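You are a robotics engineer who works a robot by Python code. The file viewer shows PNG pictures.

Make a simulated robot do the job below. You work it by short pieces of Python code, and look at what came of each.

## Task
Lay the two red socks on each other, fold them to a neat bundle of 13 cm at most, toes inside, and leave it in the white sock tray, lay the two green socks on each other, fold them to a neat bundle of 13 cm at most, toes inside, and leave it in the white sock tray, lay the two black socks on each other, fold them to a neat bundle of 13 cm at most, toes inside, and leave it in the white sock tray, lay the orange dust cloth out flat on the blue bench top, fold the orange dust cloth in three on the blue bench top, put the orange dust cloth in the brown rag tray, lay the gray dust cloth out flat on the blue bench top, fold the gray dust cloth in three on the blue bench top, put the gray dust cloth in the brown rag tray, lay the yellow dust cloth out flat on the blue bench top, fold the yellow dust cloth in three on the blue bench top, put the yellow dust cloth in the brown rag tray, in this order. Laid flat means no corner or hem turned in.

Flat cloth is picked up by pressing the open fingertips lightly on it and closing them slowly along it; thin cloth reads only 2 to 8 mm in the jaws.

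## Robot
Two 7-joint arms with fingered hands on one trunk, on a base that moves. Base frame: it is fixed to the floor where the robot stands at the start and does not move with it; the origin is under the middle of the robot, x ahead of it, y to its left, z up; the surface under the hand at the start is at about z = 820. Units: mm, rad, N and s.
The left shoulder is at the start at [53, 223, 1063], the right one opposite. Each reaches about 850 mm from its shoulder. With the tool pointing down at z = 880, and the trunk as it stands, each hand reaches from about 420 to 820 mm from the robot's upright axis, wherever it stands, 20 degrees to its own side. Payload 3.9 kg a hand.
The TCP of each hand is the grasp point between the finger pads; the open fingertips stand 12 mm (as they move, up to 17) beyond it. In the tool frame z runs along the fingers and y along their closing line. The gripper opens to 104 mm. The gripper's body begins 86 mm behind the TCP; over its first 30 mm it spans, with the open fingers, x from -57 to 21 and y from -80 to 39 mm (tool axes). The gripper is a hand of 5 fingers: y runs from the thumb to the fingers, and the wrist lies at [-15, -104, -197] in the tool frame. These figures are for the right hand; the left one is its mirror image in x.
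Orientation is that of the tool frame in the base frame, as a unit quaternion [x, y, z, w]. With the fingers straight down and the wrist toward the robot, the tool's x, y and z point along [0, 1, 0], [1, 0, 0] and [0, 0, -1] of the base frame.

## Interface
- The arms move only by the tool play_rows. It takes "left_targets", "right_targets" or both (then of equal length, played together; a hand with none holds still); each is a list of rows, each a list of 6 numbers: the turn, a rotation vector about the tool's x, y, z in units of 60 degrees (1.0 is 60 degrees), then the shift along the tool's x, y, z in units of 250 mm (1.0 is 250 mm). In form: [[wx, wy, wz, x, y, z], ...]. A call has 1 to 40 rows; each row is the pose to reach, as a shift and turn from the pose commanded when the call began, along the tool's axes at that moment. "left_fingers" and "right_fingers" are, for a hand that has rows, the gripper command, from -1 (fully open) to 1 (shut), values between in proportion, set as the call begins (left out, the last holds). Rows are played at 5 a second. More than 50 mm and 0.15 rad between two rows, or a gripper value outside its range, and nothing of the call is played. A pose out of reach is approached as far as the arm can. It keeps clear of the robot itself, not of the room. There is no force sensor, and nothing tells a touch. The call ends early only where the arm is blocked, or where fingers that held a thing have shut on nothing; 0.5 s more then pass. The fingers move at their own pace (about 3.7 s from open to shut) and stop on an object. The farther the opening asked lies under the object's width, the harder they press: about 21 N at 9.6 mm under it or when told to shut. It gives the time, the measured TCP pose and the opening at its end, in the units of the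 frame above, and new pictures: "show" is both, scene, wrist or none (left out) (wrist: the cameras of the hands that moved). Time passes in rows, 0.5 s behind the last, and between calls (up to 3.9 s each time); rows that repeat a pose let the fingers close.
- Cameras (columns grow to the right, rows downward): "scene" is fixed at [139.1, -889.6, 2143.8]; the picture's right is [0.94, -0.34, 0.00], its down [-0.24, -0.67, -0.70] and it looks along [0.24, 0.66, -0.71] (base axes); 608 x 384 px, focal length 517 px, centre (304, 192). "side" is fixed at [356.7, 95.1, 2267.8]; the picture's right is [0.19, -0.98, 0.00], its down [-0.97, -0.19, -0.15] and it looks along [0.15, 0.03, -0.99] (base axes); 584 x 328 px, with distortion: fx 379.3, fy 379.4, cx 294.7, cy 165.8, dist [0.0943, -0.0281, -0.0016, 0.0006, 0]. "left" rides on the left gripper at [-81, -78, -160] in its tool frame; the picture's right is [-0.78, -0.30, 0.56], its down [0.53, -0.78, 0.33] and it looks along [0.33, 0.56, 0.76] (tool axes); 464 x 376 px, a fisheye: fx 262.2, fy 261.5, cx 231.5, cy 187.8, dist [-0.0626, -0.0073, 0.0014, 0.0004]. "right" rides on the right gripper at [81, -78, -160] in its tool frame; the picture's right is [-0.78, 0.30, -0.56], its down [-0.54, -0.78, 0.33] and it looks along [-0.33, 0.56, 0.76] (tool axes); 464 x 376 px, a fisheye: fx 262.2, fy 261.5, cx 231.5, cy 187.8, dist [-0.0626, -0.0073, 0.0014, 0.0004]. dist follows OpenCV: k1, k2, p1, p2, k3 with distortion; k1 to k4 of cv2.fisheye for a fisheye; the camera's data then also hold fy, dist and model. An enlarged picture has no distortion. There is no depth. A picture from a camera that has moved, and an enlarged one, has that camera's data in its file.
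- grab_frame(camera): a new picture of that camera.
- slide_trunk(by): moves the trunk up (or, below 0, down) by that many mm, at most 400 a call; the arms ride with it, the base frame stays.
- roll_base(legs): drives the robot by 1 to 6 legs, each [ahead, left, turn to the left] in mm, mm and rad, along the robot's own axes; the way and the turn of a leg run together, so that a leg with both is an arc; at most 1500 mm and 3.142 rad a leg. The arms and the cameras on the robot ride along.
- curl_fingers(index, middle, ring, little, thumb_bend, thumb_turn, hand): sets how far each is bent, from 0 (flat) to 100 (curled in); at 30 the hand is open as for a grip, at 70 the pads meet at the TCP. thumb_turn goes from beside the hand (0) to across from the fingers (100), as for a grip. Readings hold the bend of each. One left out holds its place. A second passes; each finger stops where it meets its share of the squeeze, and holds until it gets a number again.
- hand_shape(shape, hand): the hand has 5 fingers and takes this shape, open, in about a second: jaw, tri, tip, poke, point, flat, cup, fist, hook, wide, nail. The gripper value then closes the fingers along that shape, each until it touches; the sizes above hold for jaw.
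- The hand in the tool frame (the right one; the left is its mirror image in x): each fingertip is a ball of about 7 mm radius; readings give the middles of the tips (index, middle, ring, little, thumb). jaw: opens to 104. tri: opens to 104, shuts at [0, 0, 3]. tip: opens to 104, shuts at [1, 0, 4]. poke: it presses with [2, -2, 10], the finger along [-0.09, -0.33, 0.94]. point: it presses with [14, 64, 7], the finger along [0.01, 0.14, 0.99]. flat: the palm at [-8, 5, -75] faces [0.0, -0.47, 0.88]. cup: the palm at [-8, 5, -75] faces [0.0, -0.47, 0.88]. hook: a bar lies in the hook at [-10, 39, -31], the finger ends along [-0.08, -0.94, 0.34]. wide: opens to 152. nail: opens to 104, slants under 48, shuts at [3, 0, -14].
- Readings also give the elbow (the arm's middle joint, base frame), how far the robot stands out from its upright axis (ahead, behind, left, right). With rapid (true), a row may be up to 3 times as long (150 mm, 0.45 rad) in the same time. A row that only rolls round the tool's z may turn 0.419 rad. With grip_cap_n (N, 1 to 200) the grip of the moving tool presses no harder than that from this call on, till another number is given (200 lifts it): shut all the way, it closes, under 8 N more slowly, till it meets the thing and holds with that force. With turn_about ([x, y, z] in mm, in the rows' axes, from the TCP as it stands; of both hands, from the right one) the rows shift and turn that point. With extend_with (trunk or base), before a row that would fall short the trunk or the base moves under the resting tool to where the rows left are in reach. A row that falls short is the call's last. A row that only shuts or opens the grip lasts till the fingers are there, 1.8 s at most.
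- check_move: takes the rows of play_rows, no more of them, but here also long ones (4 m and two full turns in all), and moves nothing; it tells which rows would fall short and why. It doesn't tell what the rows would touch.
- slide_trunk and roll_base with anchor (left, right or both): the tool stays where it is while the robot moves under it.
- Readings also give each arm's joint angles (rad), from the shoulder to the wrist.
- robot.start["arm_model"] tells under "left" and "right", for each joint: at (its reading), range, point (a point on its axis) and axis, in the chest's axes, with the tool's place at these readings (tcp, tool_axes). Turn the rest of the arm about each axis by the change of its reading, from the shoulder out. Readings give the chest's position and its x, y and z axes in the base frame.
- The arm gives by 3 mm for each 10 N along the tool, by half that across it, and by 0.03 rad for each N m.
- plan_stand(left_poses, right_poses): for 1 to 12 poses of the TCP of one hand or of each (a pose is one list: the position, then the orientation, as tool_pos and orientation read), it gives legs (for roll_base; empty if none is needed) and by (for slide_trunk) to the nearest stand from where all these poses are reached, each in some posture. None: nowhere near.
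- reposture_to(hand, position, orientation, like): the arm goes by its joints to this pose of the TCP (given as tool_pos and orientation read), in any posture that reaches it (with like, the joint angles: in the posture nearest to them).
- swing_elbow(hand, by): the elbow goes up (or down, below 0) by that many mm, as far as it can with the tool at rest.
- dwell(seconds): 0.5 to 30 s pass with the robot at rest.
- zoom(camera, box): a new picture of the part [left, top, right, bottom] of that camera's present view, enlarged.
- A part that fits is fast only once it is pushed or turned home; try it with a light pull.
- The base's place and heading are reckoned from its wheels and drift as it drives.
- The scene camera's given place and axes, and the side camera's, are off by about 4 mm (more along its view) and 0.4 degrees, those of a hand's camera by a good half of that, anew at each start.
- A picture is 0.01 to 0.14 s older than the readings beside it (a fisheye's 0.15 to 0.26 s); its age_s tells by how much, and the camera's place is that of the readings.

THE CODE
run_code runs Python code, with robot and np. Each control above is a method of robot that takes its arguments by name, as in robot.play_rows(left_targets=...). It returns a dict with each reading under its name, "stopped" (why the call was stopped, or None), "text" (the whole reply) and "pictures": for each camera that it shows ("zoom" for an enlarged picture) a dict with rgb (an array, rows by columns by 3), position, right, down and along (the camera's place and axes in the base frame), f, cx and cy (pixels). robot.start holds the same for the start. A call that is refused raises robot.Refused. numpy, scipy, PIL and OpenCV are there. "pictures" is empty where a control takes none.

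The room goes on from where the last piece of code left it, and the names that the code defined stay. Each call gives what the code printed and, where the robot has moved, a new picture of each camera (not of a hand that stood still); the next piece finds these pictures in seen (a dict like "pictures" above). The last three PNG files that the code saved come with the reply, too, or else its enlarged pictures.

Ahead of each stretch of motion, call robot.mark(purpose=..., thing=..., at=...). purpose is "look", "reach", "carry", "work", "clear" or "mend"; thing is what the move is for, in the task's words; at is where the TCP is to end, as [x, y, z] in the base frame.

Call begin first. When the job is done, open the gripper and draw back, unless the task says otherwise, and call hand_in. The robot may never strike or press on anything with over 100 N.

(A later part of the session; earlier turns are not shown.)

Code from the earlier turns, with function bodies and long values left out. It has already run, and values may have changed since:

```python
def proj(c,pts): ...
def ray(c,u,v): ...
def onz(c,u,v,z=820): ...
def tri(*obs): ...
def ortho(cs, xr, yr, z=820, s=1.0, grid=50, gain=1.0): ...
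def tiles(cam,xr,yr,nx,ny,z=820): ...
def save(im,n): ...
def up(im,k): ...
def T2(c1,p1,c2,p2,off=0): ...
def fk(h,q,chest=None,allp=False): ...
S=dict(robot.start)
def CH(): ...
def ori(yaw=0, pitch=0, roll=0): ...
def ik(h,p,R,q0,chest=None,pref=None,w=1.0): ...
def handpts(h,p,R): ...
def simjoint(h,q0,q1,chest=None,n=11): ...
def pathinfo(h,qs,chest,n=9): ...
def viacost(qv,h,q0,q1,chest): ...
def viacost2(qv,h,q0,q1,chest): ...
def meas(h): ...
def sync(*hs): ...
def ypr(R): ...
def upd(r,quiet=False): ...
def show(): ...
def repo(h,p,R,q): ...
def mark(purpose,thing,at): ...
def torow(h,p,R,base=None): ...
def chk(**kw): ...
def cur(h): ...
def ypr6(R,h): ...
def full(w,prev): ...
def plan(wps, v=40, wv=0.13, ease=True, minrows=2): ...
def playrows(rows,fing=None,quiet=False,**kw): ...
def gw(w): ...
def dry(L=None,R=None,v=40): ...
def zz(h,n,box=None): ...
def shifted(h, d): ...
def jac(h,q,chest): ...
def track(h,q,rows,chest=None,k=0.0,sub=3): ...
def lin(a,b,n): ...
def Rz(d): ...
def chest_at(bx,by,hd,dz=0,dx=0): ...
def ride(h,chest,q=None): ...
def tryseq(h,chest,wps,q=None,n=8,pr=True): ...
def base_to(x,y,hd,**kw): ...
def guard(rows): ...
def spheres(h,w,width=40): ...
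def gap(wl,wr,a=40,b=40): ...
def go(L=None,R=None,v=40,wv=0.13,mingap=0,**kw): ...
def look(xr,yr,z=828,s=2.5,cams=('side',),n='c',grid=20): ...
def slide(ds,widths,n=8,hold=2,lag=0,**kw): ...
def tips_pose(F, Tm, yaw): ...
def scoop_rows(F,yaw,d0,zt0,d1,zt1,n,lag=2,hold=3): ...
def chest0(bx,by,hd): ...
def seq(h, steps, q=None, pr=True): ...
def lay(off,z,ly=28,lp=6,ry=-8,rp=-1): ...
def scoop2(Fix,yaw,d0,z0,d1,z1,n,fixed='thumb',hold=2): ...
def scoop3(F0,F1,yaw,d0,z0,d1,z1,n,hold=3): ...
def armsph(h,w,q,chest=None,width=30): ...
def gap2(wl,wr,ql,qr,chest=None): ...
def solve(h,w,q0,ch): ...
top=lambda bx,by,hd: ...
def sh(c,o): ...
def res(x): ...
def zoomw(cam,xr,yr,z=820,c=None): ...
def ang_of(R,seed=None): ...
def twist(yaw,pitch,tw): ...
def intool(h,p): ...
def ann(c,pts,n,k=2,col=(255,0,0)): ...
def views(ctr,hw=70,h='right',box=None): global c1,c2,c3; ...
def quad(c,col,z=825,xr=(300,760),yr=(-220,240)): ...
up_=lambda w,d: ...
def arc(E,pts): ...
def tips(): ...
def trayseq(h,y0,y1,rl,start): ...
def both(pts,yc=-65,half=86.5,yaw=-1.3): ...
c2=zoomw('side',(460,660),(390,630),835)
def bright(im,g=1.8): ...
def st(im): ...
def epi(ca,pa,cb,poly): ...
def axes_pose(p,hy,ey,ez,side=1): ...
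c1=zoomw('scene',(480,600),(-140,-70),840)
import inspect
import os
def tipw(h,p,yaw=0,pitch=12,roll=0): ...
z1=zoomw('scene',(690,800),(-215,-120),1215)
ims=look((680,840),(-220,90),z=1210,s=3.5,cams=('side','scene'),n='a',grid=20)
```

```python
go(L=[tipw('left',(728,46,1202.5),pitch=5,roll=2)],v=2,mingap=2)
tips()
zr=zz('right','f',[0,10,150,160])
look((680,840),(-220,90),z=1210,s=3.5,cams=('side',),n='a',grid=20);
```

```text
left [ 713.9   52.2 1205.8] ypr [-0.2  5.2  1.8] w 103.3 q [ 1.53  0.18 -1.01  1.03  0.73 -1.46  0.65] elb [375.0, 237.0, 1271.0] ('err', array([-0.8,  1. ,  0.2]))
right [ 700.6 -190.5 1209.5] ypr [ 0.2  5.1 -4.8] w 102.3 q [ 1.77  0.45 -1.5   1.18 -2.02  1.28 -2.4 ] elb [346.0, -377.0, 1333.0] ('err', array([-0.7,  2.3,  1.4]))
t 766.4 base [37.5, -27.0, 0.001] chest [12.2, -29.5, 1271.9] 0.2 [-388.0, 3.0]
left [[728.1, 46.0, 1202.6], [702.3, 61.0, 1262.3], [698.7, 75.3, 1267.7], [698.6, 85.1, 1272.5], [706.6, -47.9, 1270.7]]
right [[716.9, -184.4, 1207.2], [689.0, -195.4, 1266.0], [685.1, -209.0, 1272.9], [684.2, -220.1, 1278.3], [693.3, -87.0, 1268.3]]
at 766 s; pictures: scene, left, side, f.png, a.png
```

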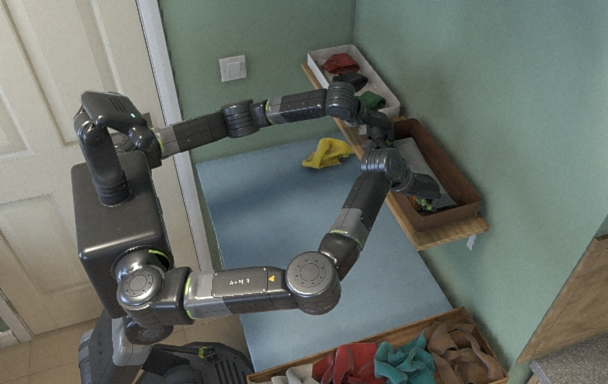

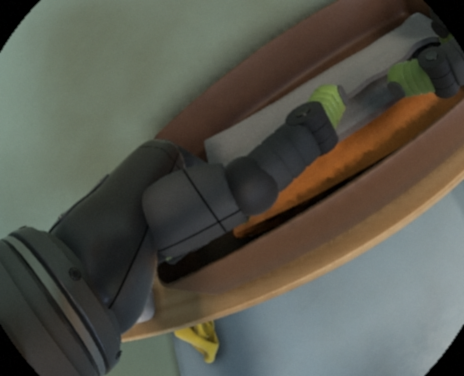

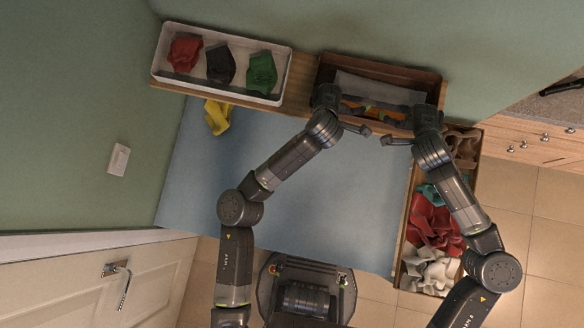

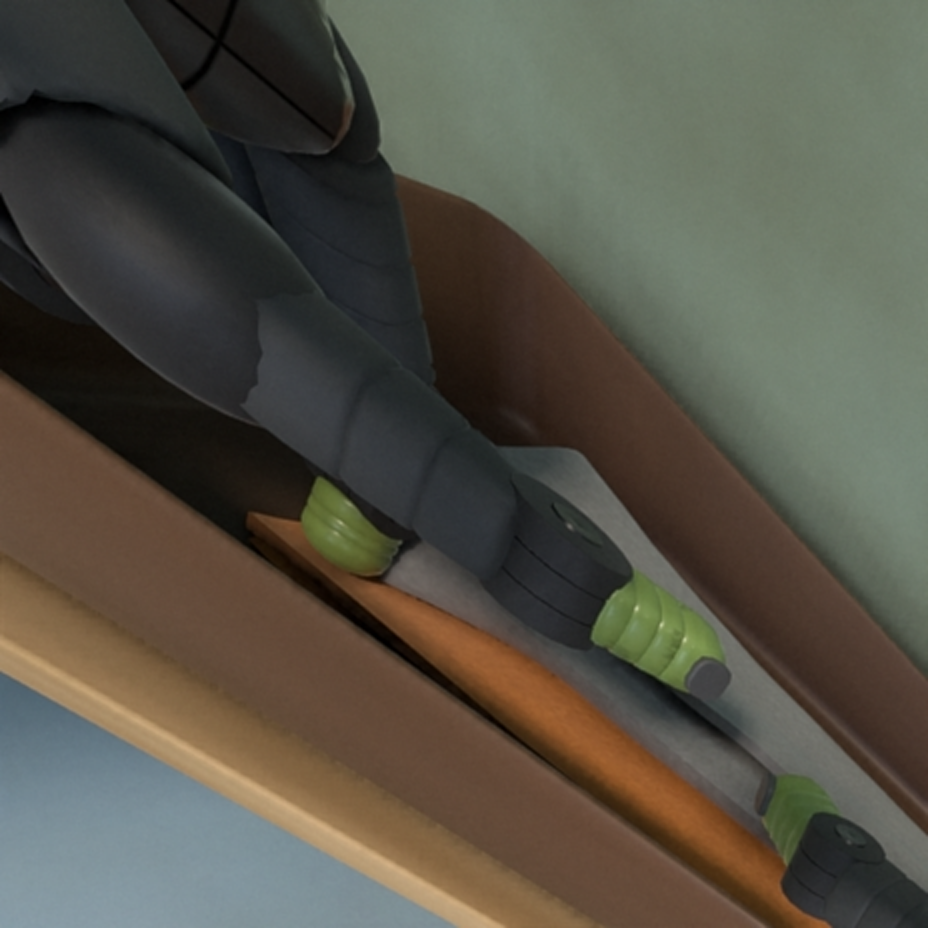

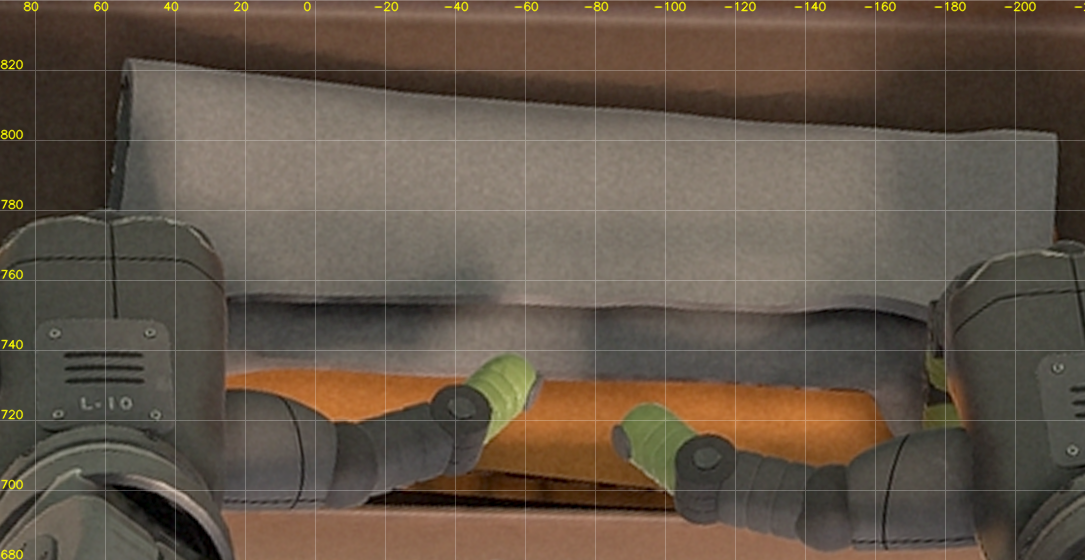

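```python
mark('clear','gray dust cloth',[560,-65,1320])
pl=[tipw('left',(727,47,1235),pitch=5,roll=1),tipw('left',(715,52,1285),pitch=7,roll=-3)]
pr=[tipw('right',(717,-186,1235),pitch=5,roll=-3),tipw('right',(710,-190,1285),pitch=7,roll=2)]
go(L=pl,R=pr,v=[10,18],mingap=2,quiet=True)
go(L=[[640,85,1312,0,10,-6],[540,130,1315,0,10,-9]],R=[[635,-205,1312,0,10,6],[520,-215,1315,0,10,9]],v=30,wl=45,wr=45,mingap=2)
for h in('left','right'): print(S[h+'_shape'],S[h+'_bend'])
ims=look((680,840),(-230,80),z=1210,s=3.5,cams=('side','scene','left','right'),n='z',grid=20)
save(np.vstack([ims[0],ims[1]]),'a'); save(np.vstack([ims[2],ims[3]]),'b'); os.remove('z.png')
```

```text
left [ 539.4  131.3 1314.1] ypr [ 0.2 10.1 -9.1] w 45.5 q [ 1.54  0.65 -0.78  1.86  1.04 -1.8   0.98] elb [319.0, 380.0, 1280.0] ('err', array([-0.6,  1.3, -0.9]))
right [ 519.4 -213.9 1315.2] ypr [-0.1 10.2  8.8] w 45.5 q [ 1.92  0.9  -1.28  1.92 -1.83  1.49 -2.04] elb [253.0, -496.0, 1354.0] ('err', array([-0.6,  1.1,  0.2]))
t 770.5 base [37.5, -27.0, 0.001] chest [10.8, -29.4, 1273.6] 0.1 [-388.0, 3.0]
jaw [53.0, 53.0, 53.0, 53.0, 52.0, 100.0]
jaw [53.0, 53.0, 53.0, 52.0, 52.0, 100.0]
at 771 s; pictures: scene, right, left, side, a.png, b.png
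```

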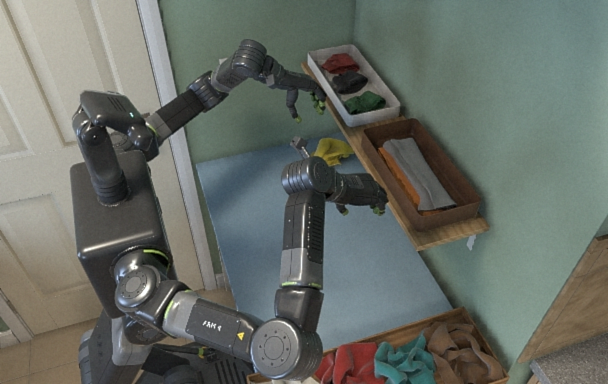

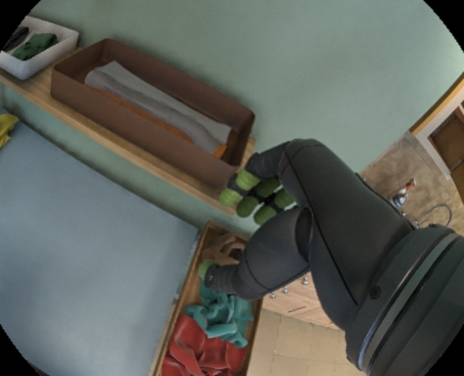

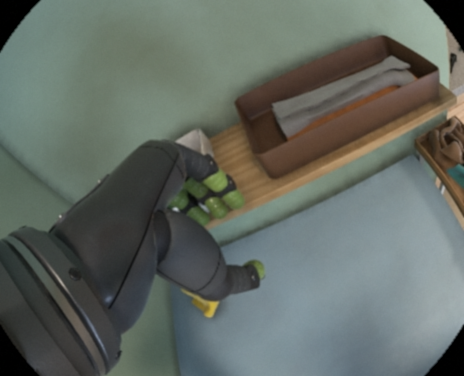

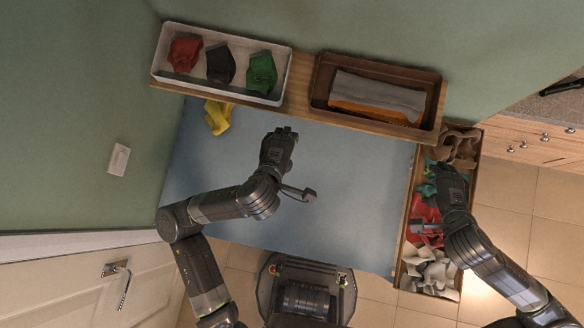

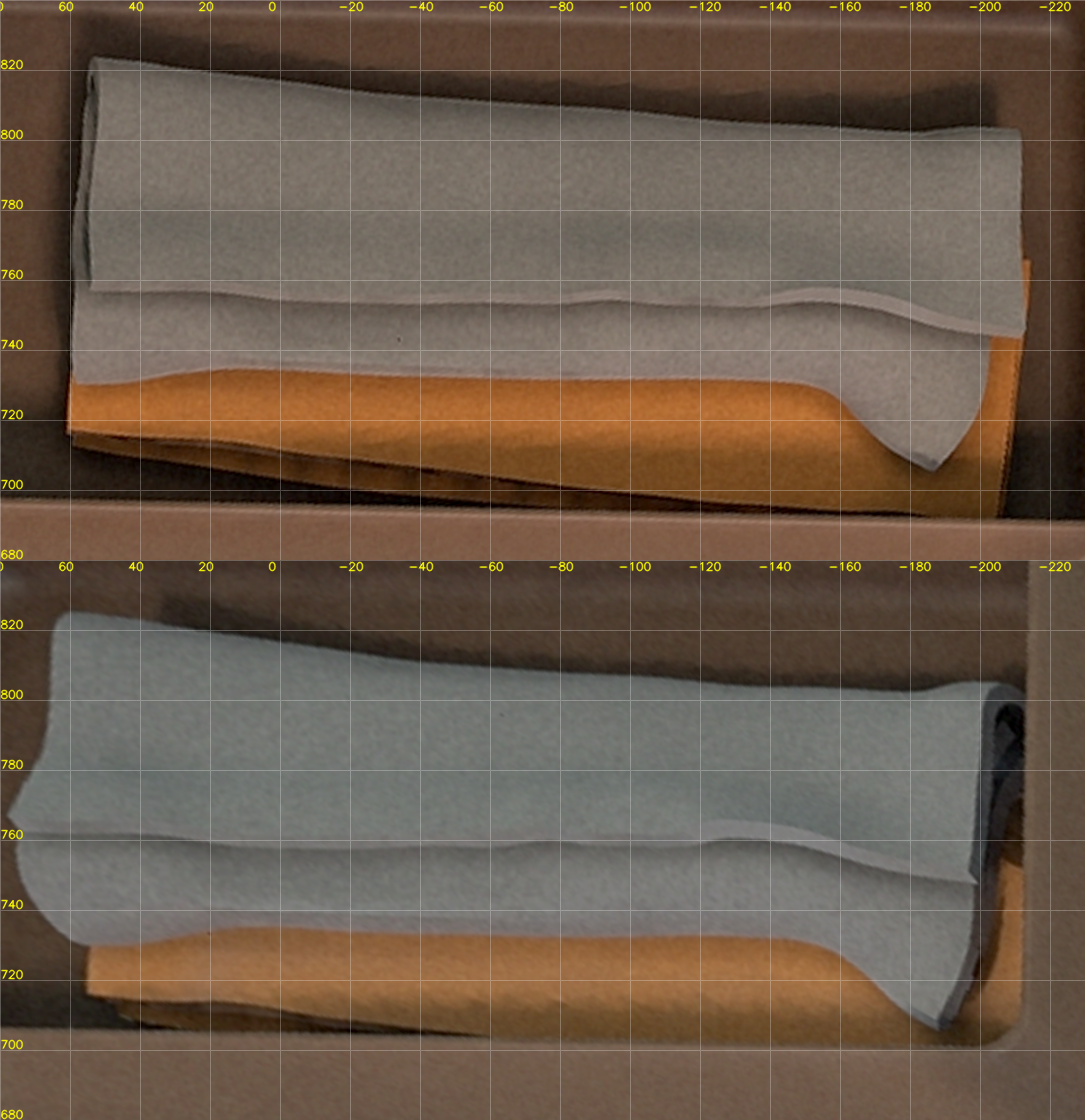

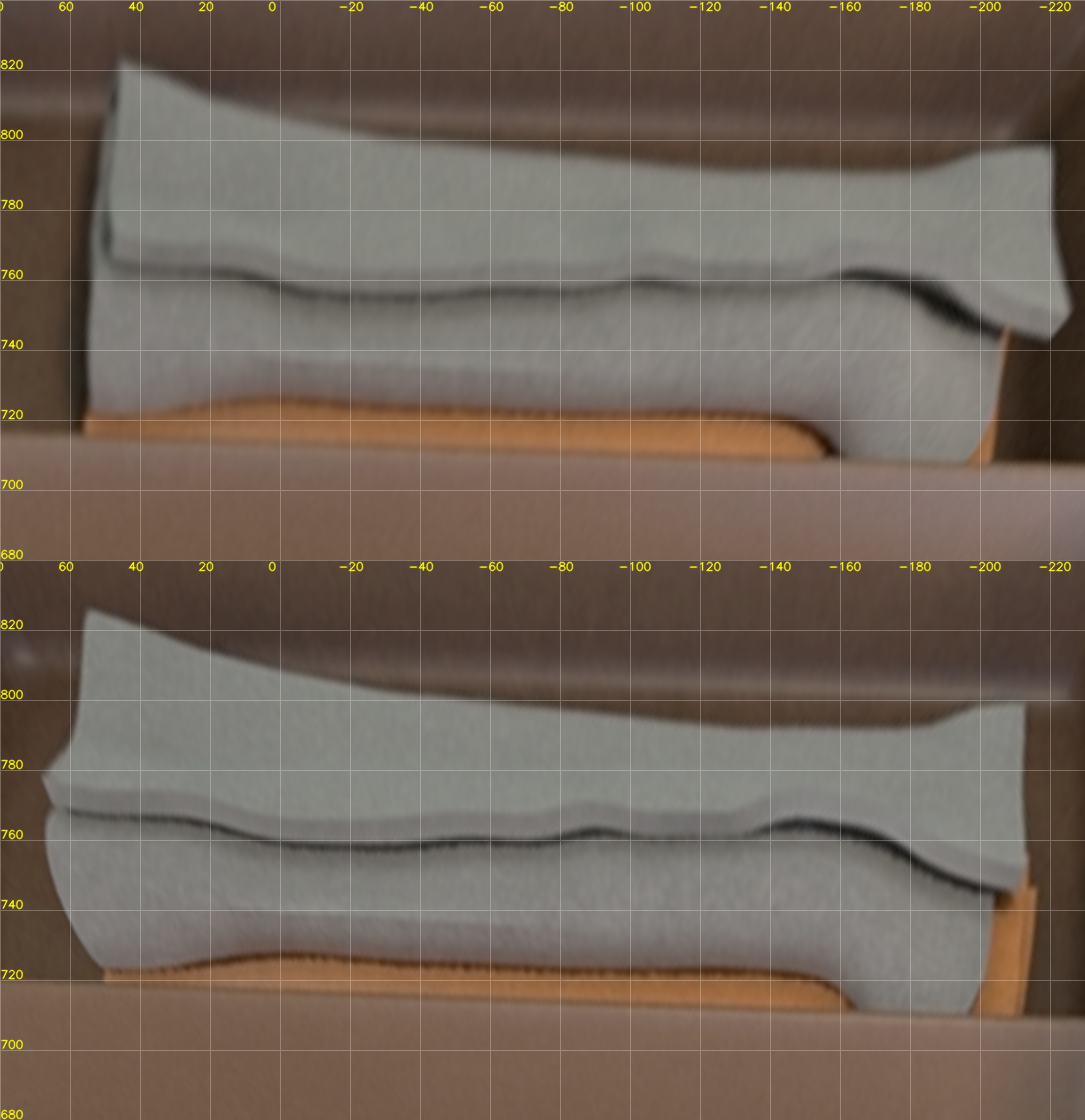

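```python
views((720,470,835),hw=32,h=None)
save(up(st(c1['rgb']),2),'a'); save(up(st(c2['rgb']),2),'b')
ims=look((620,860),(380,580),z=828,s=3,cams=('side','scene'),n='c')
```

```text
at 771 s; pictures: a.png, b.png, c.png
```

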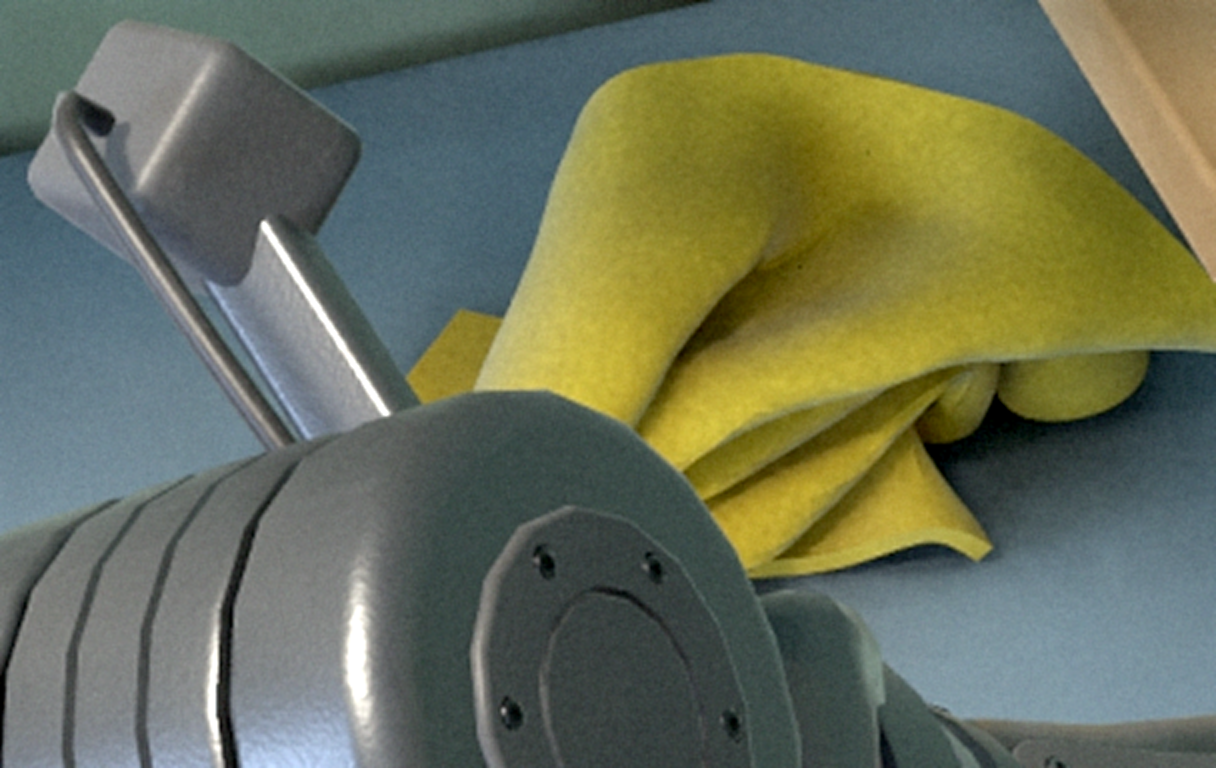

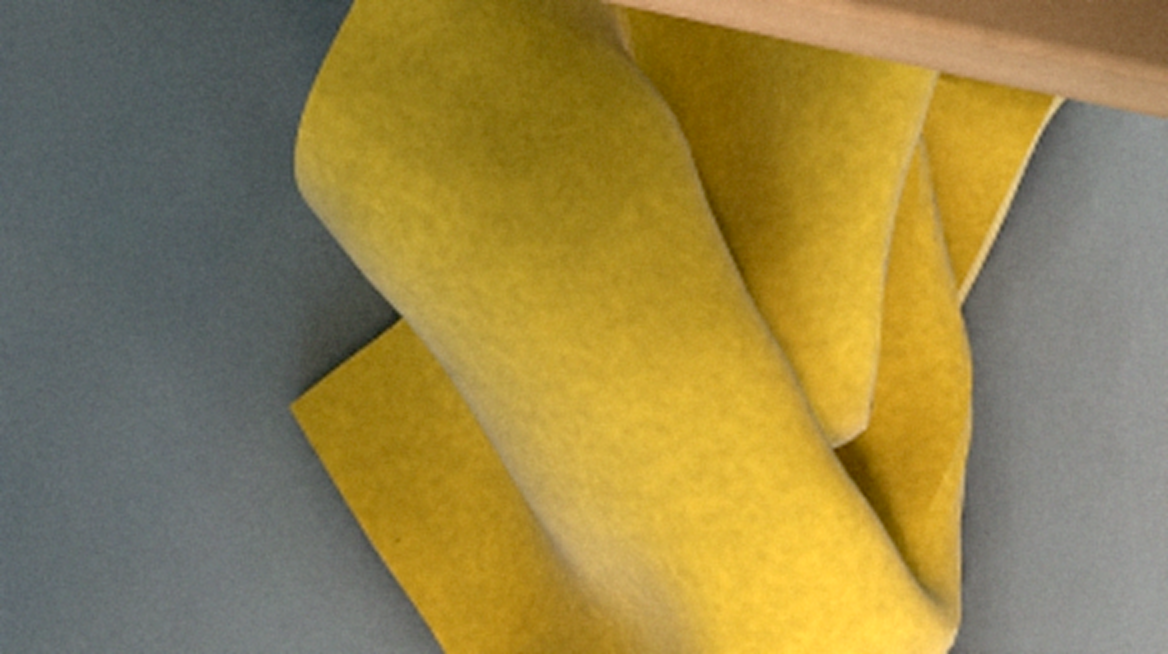

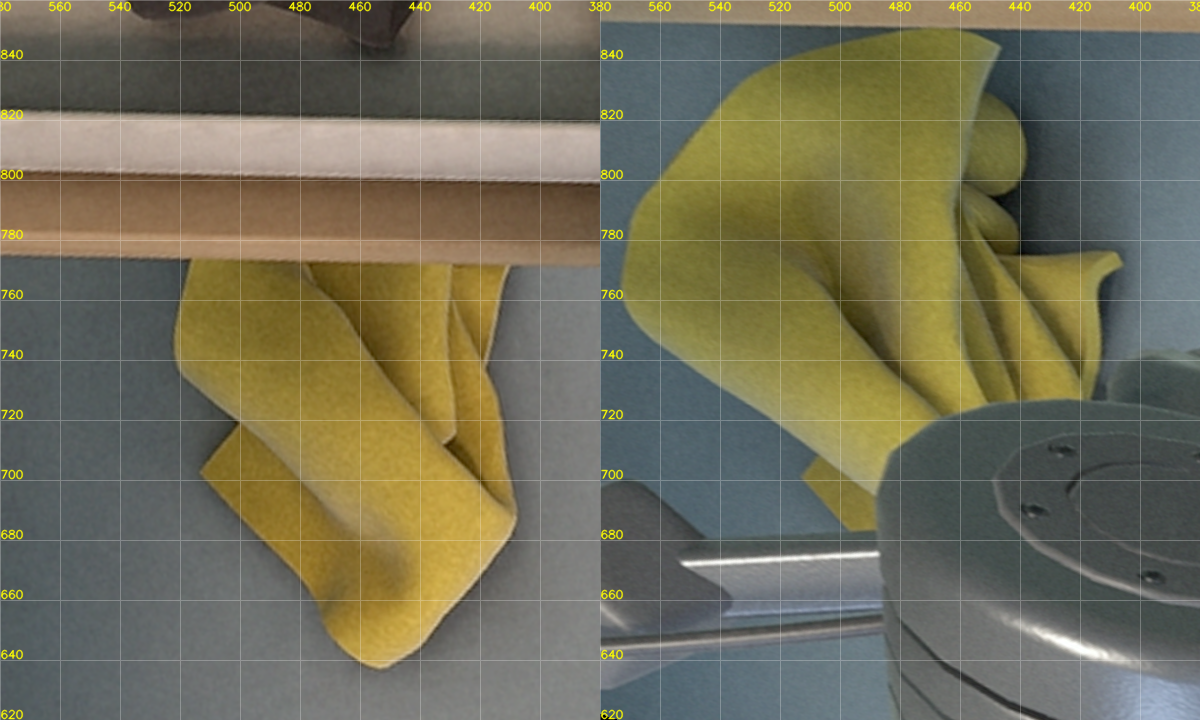

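```python
mark('reach','yellow dust cloth',[690,488,830])
r=robot.slide_trunk(by=-200); upd(r,True); sync(); show()
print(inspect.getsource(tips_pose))
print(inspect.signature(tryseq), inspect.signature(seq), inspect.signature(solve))
go(L=[[570,300,1010,20,8,-4],[640,440,915,38,2,0],[668,470,885,41,0,0]],v=[40,34,18],wl=43)
zl=zz('left','a',[150,120,350,320])
look((620,800),(400,580),z=825,s=4,cams=('left','scene'),n='b');
```

```text
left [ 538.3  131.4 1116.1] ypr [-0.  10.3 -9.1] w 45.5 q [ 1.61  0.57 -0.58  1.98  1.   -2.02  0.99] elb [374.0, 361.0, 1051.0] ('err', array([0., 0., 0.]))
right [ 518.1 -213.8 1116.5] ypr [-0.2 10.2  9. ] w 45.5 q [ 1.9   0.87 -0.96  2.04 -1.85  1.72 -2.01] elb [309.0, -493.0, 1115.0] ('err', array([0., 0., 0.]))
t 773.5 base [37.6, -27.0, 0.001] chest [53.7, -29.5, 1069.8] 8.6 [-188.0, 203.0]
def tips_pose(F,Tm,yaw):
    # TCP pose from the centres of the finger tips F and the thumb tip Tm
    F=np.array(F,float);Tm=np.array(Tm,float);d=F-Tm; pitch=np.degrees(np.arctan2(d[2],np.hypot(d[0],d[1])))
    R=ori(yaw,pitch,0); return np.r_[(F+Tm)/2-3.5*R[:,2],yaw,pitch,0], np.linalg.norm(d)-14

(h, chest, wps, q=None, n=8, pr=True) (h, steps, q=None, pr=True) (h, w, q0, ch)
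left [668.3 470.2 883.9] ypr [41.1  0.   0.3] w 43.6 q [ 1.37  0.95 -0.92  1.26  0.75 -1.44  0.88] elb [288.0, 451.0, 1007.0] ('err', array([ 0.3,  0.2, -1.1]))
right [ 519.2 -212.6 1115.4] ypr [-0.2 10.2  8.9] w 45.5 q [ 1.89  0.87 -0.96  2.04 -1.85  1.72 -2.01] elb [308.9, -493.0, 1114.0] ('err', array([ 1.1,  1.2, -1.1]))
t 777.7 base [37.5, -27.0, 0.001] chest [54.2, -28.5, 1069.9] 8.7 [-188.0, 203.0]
at 778 s; pictures: scene, right, left, side, a.png, b.png
```

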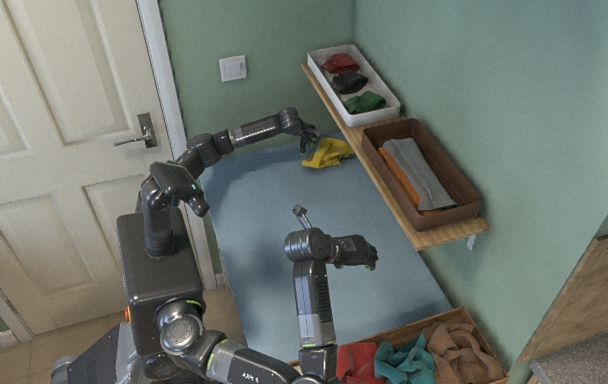

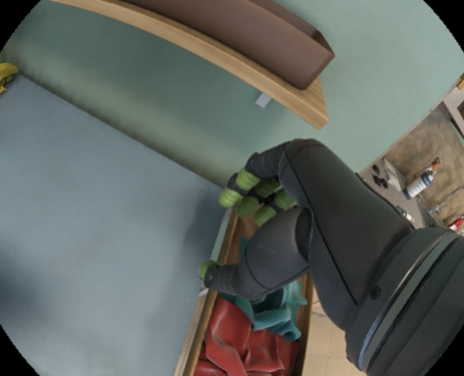

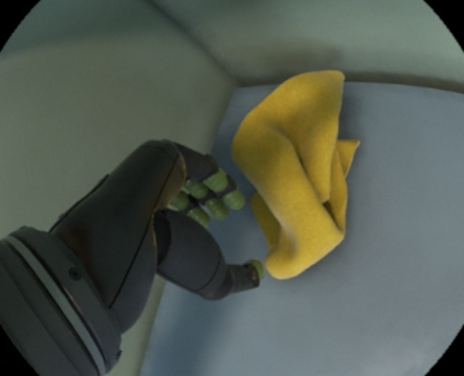

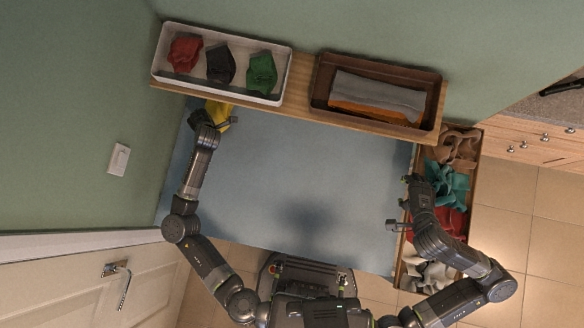

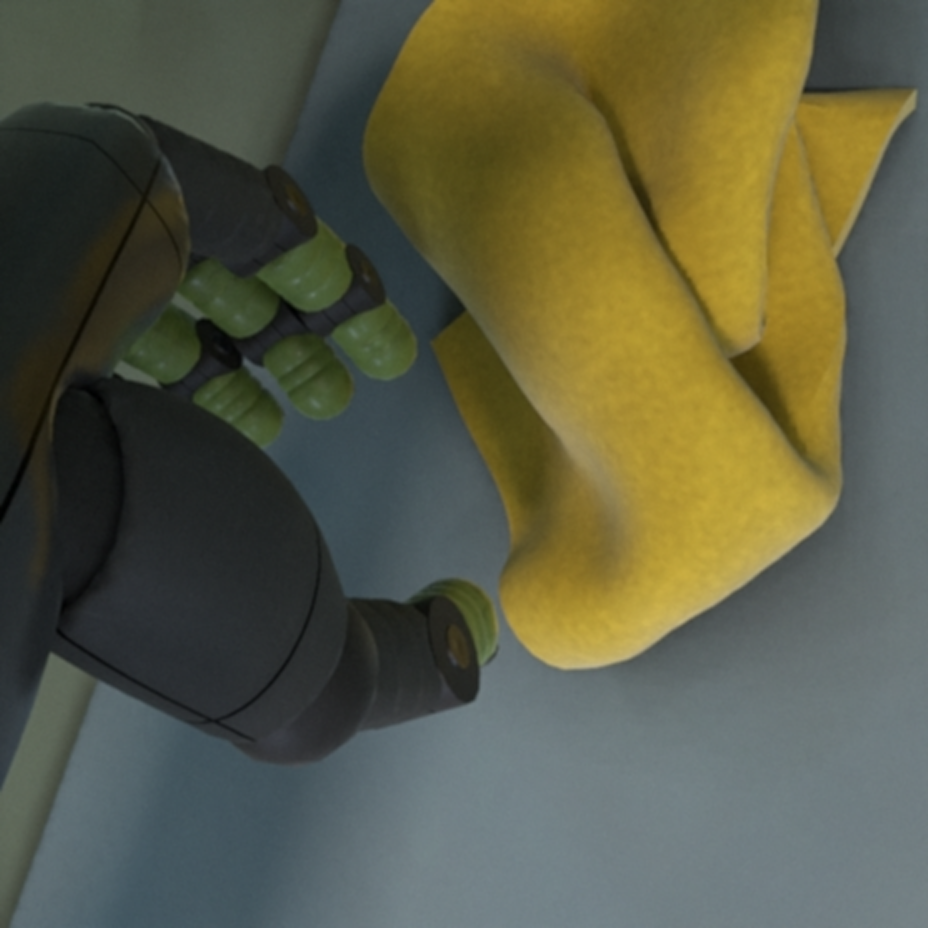

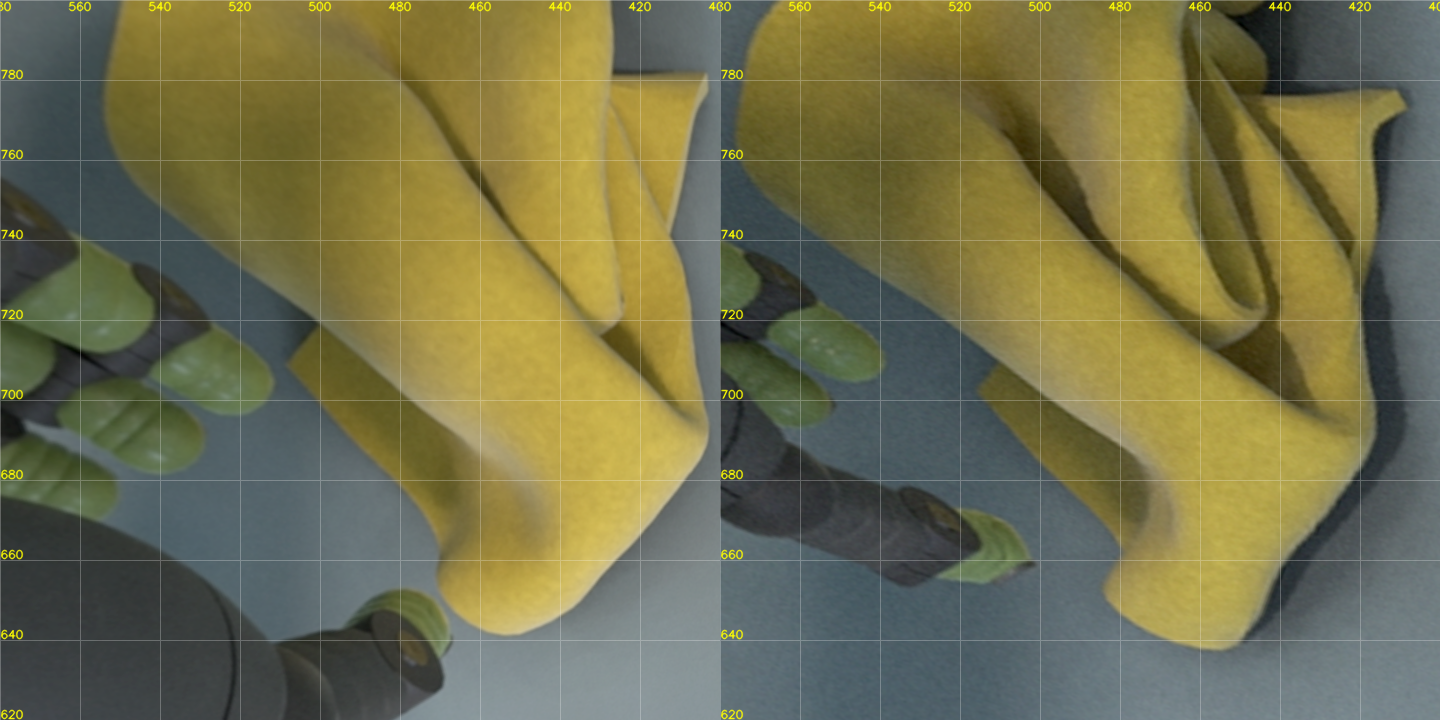

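```python
yw=45; u=np.array([np.cos(np.radians(yw)),np.sin(np.radians(yw)),0]); nrm=np.array([.68,-.73,0])
Cn=np.array([708.5,508,829]); Th=Cn-42*np.array([.73,.68,0])+13*nrm
rows=scoop2(Th,yw,57,826.8,20,828.2,8,hold=3); print(rows[0].round(1),rows[-1].round(1))
mark('reach','yellow dust cloth',list(rows[-1][:3]))
go(L=[up_(rows[0],24),list(rows[0])],v=[16,7])
tips()
zl=zz('left','a',[160,150,320,310])
```

```text
[706.9 490.2 831.4  45.   -2.2   0. ] [693.8 477.1 832.1  45.   -2.3   0. ]
left [707.4 489.6 832.9] ypr [44.9 -2.1 -0. ] w 43.9 q [ 1.39  0.78 -0.93  0.89  0.7  -1.29  0.81] elb [326.0, 413.0, 997.0] ('err', array([ 0.5, -0.6,  1.5]))
right [ 518.8 -213.1 1115.5] ypr [-0.2 10.2  8.9] w 45.5 q [ 1.89  0.87 -0.96  2.04 -1.85  1.72 -2.01] elb [308.9, -493.0, 1114.0] ('err', array([ 0.7,  0.7, -1. ]))
t 779.8 base [37.5, -27.0, 0.001] chest [53.8, -29.0, 1070.0] 8.6 [-188.0, 203.0]
left [[732.0, 505.6, 827.9], [719.6, 518.7, 828.8], [708.7, 529.9, 831.1], [698.9, 542.7, 843.7], [686.3, 468.8, 831.1]]
right [[547.8, -206.6, 1117.1], [549.4, -224.8, 1115.5], [548.5, -240.4, 1116.2], [548.1, -257.2, 1126.8], [488.5, -212.0, 1107.7]]
at 780 s; pictures: scene, left, side, a.png
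```

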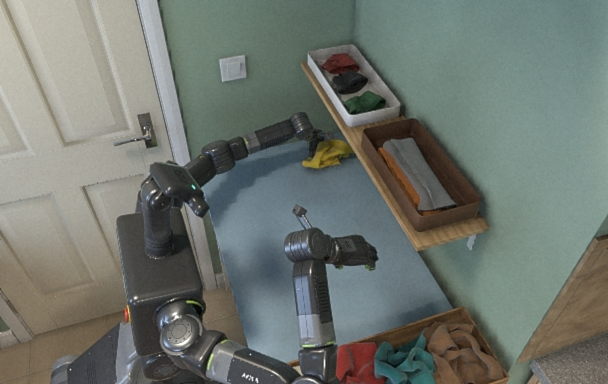

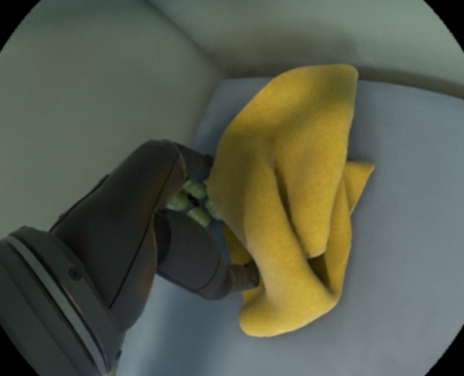

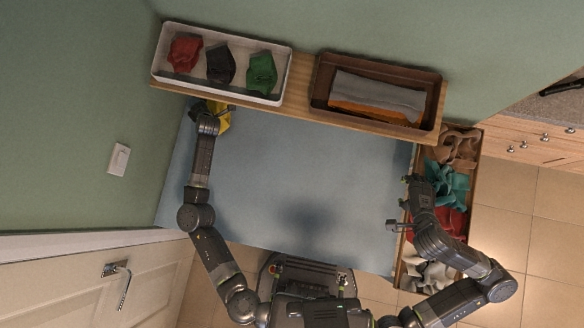

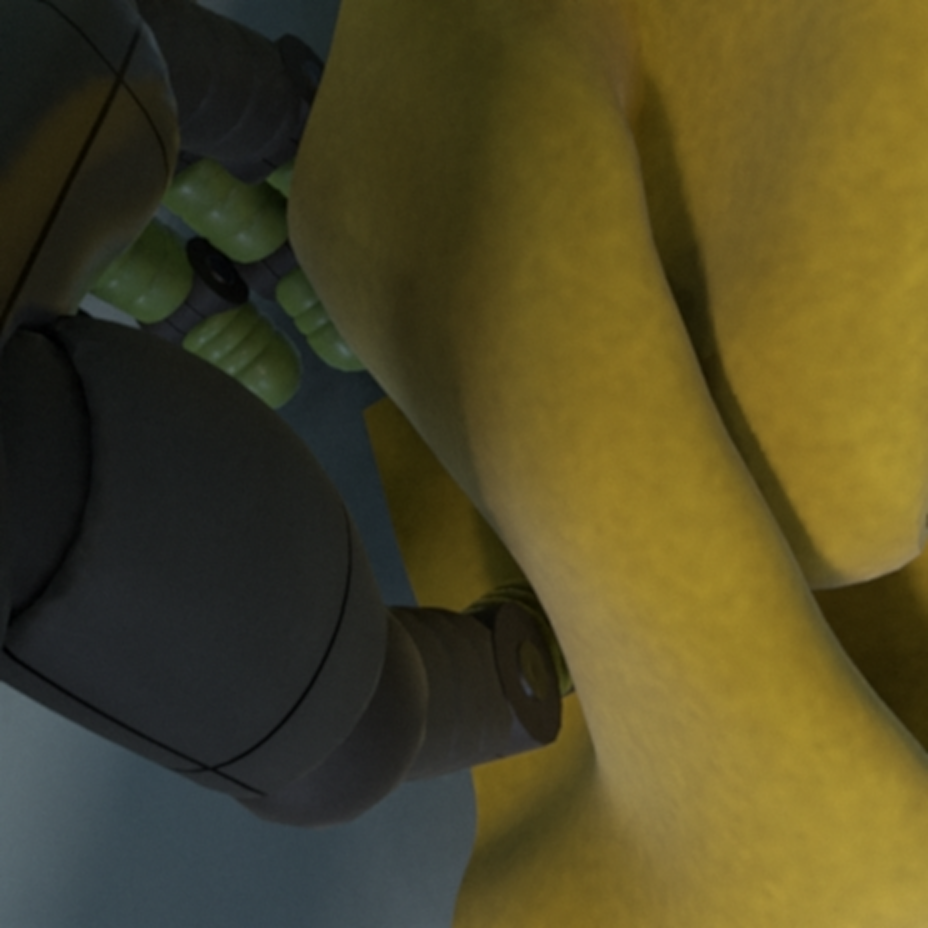

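```python
playrows({'left':rows[1:]},{'left':1},True)
tips()
w=list(rows[-1]); go(L=[[w[0]-8,w[1]+2,w[2]+26,45,0,0]],v=9)
tips()
zl=zz('left','a',[160,150,320,310])
z1=zoomw('scene',(650,760),(450,560),850); save(up(st(z1['rgb']),2),'b')
```

```text
left [[703.3, 474.7, 827.8], [689.3, 485.9, 830.0], [674.5, 495.2, 833.8], [666.3, 508.8, 845.5], [688.3, 468.1, 831.6]]
right [[548.0, -206.7, 1116.9], [549.6, -224.9, 1115.4], [548.7, -240.5, 1116.1], [548.4, -257.3, 1126.6], [488.7, -212.1, 1107.6]]
left [686.5 479.2 857.1] ypr [45.  -0.2 -0.1] w 0.0 q [ 1.37  0.88 -0.95  1.12  0.71 -1.38  0.91] elb [303.0, 436.0, 1001.0] ('err', array([ 0.7,  0.1, -1. ]))
right [ 519.1 -212.5 1115.5] ypr [-0.2 10.2  8.9] w 45.5 q [ 1.89  0.87 -0.96  2.04 -1.85  1.72 -2.01] elb [309.0, -493.0, 1115.0] ('err', array([ 1. ,  1.3, -1. ]))
t 783.8 base [37.5, -27.0, 0.001] chest [54.0, -28.5, 1070.5] 8.6 [-188.0, 203.0]
left [[694.7, 477.9, 851.4], [680.7, 489.1, 853.5], [665.8, 498.2, 857.2], [657.3, 511.6, 868.9], [679.6, 471.2, 854.6]]
right [[548.1, -206.0, 1117.1], [549.7, -224.2, 1115.5], [548.8, -239.8, 1116.2], [548.4, -256.6, 1126.8], [488.8, -211.4, 1107.7]]
at 784 s; pictures: scene, left, side, a.png, b.png
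```

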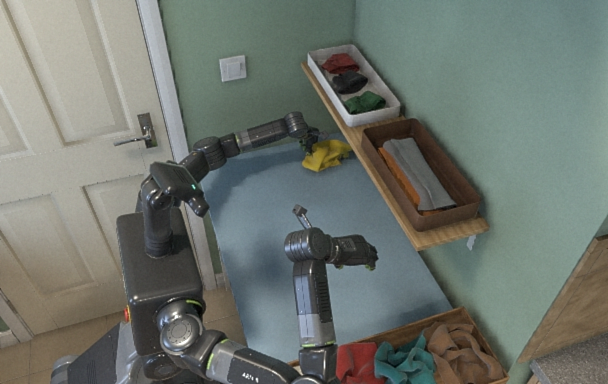

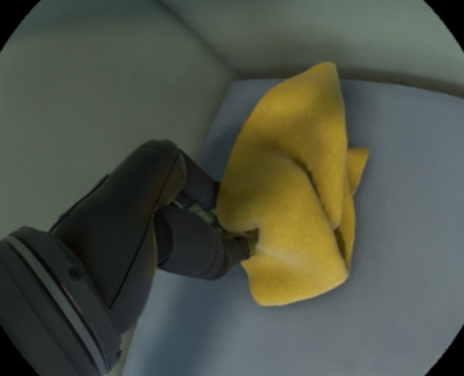

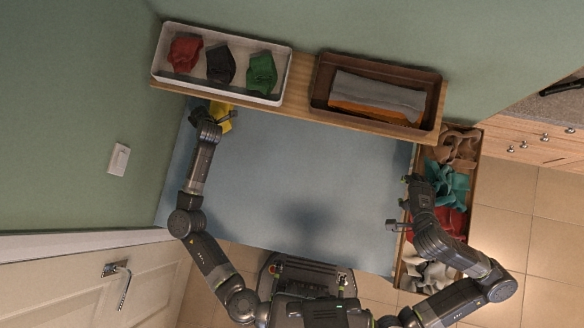

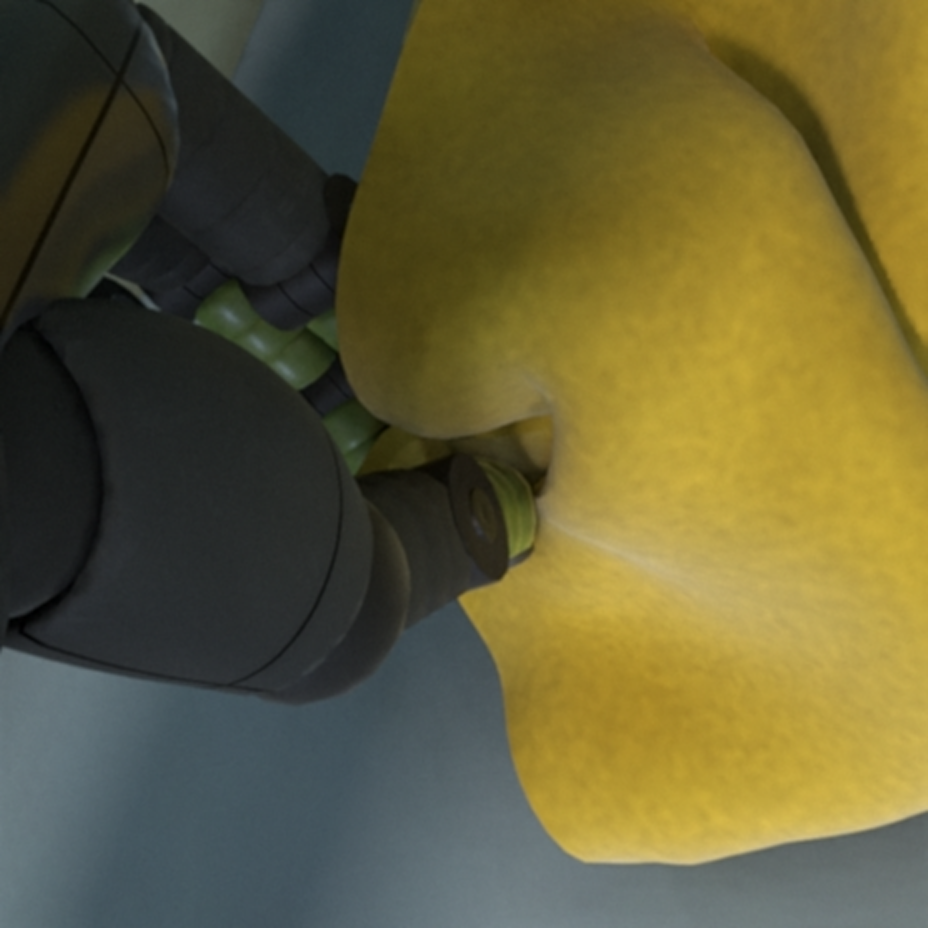

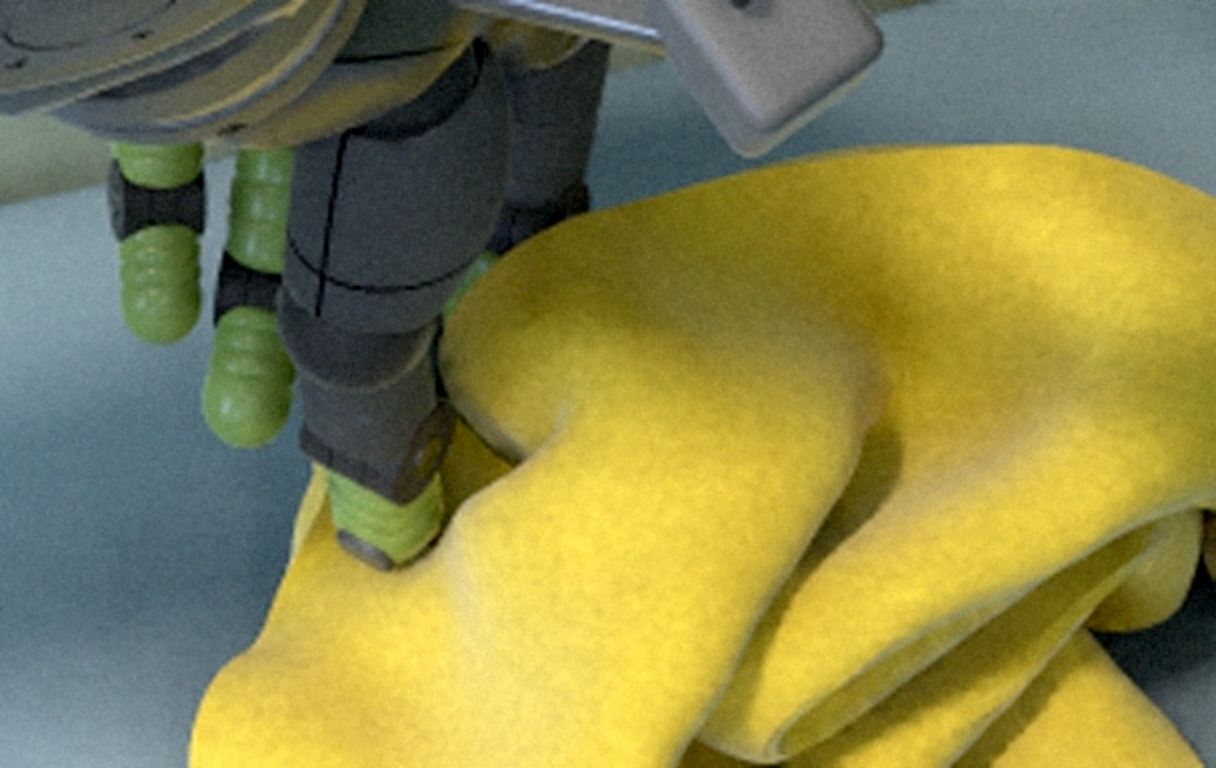

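```python
mark('work','yellow dust cloth',[400,170,1270])
go(L=[[630,455,935,38,3,0],[540,380,1040,24,8,-2],[460,270,1170,10,12,-4],[400,170,1270,0,15,-5]],v=[22,32,38,30])
base_to(-190,10,0,anchor='left')
tips()
views((400,170,1120),hw=85,h='right',box=[0,0,300,300])
```

```text
left [ 401.3  169.5 1268.9] ypr [ 0.1 14.6 -5.1] w 0.0 q [ 2.55  0.87 -1.14  1.9   1.68 -1.9   1.12] elb [238.0, 431.0, 1238.0] ('err', array([ 1.3, -0.5, -1.1]))
right [ 519.1 -213.2 1115.3] ypr [-0.2 10.1  9. ] w 45.5 q [ 1.89  0.87 -0.97  2.04 -1.85  1.72 -2.02] elb [309.0, -493.0, 1115.0] ('err', array([ 1. ,  0.6, -1.2]))
t 789.2 base [37.5, -27.0, 0.001] chest [52.8, -29.2, 1070.9] 8.5 [-188.0, 203.0]
left [ 404.4  166.1 1268.5] ypr [-0.3 14.6 -4.9] w 0.0 q [ 2.34  0.53 -1.32  1.26  1.34 -1.56  0.77] elb [104.0, 378.0, 1239.0] ('err', array([0., 0., 0.]))
right [ 291.6 -178.6 1115. ] ypr [-0.6 10.1  8.9] w 45.5 q [ 1.89  0.87 -0.96  2.04 -1.85  1.72 -2.01] elb [79.0, -456.0, 1114.0] ('err', array([0., 0., 0.]))
t 794.5 base [-185.2, 7.0, -0.012] chest [-172.3, 9.0, 1070.0] 8.7 [-187.0, 204.0]
left [[410.5, 159.0, 1264.8], [408.2, 176.9, 1264.8], [403.4, 194.1, 1265.9], [403.8, 210.6, 1276.8], [396.6, 165.0, 1263.0]]
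right [[320.6, -172.3, 1116.5], [322.1, -190.6, 1115.0], [321.1, -206.1, 1115.7], [320.6, -222.9, 1126.3], [261.3, -177.3, 1107.2]]
at 796 s; pictures: scene, right, left, side, a.png, b.png, c.png
```

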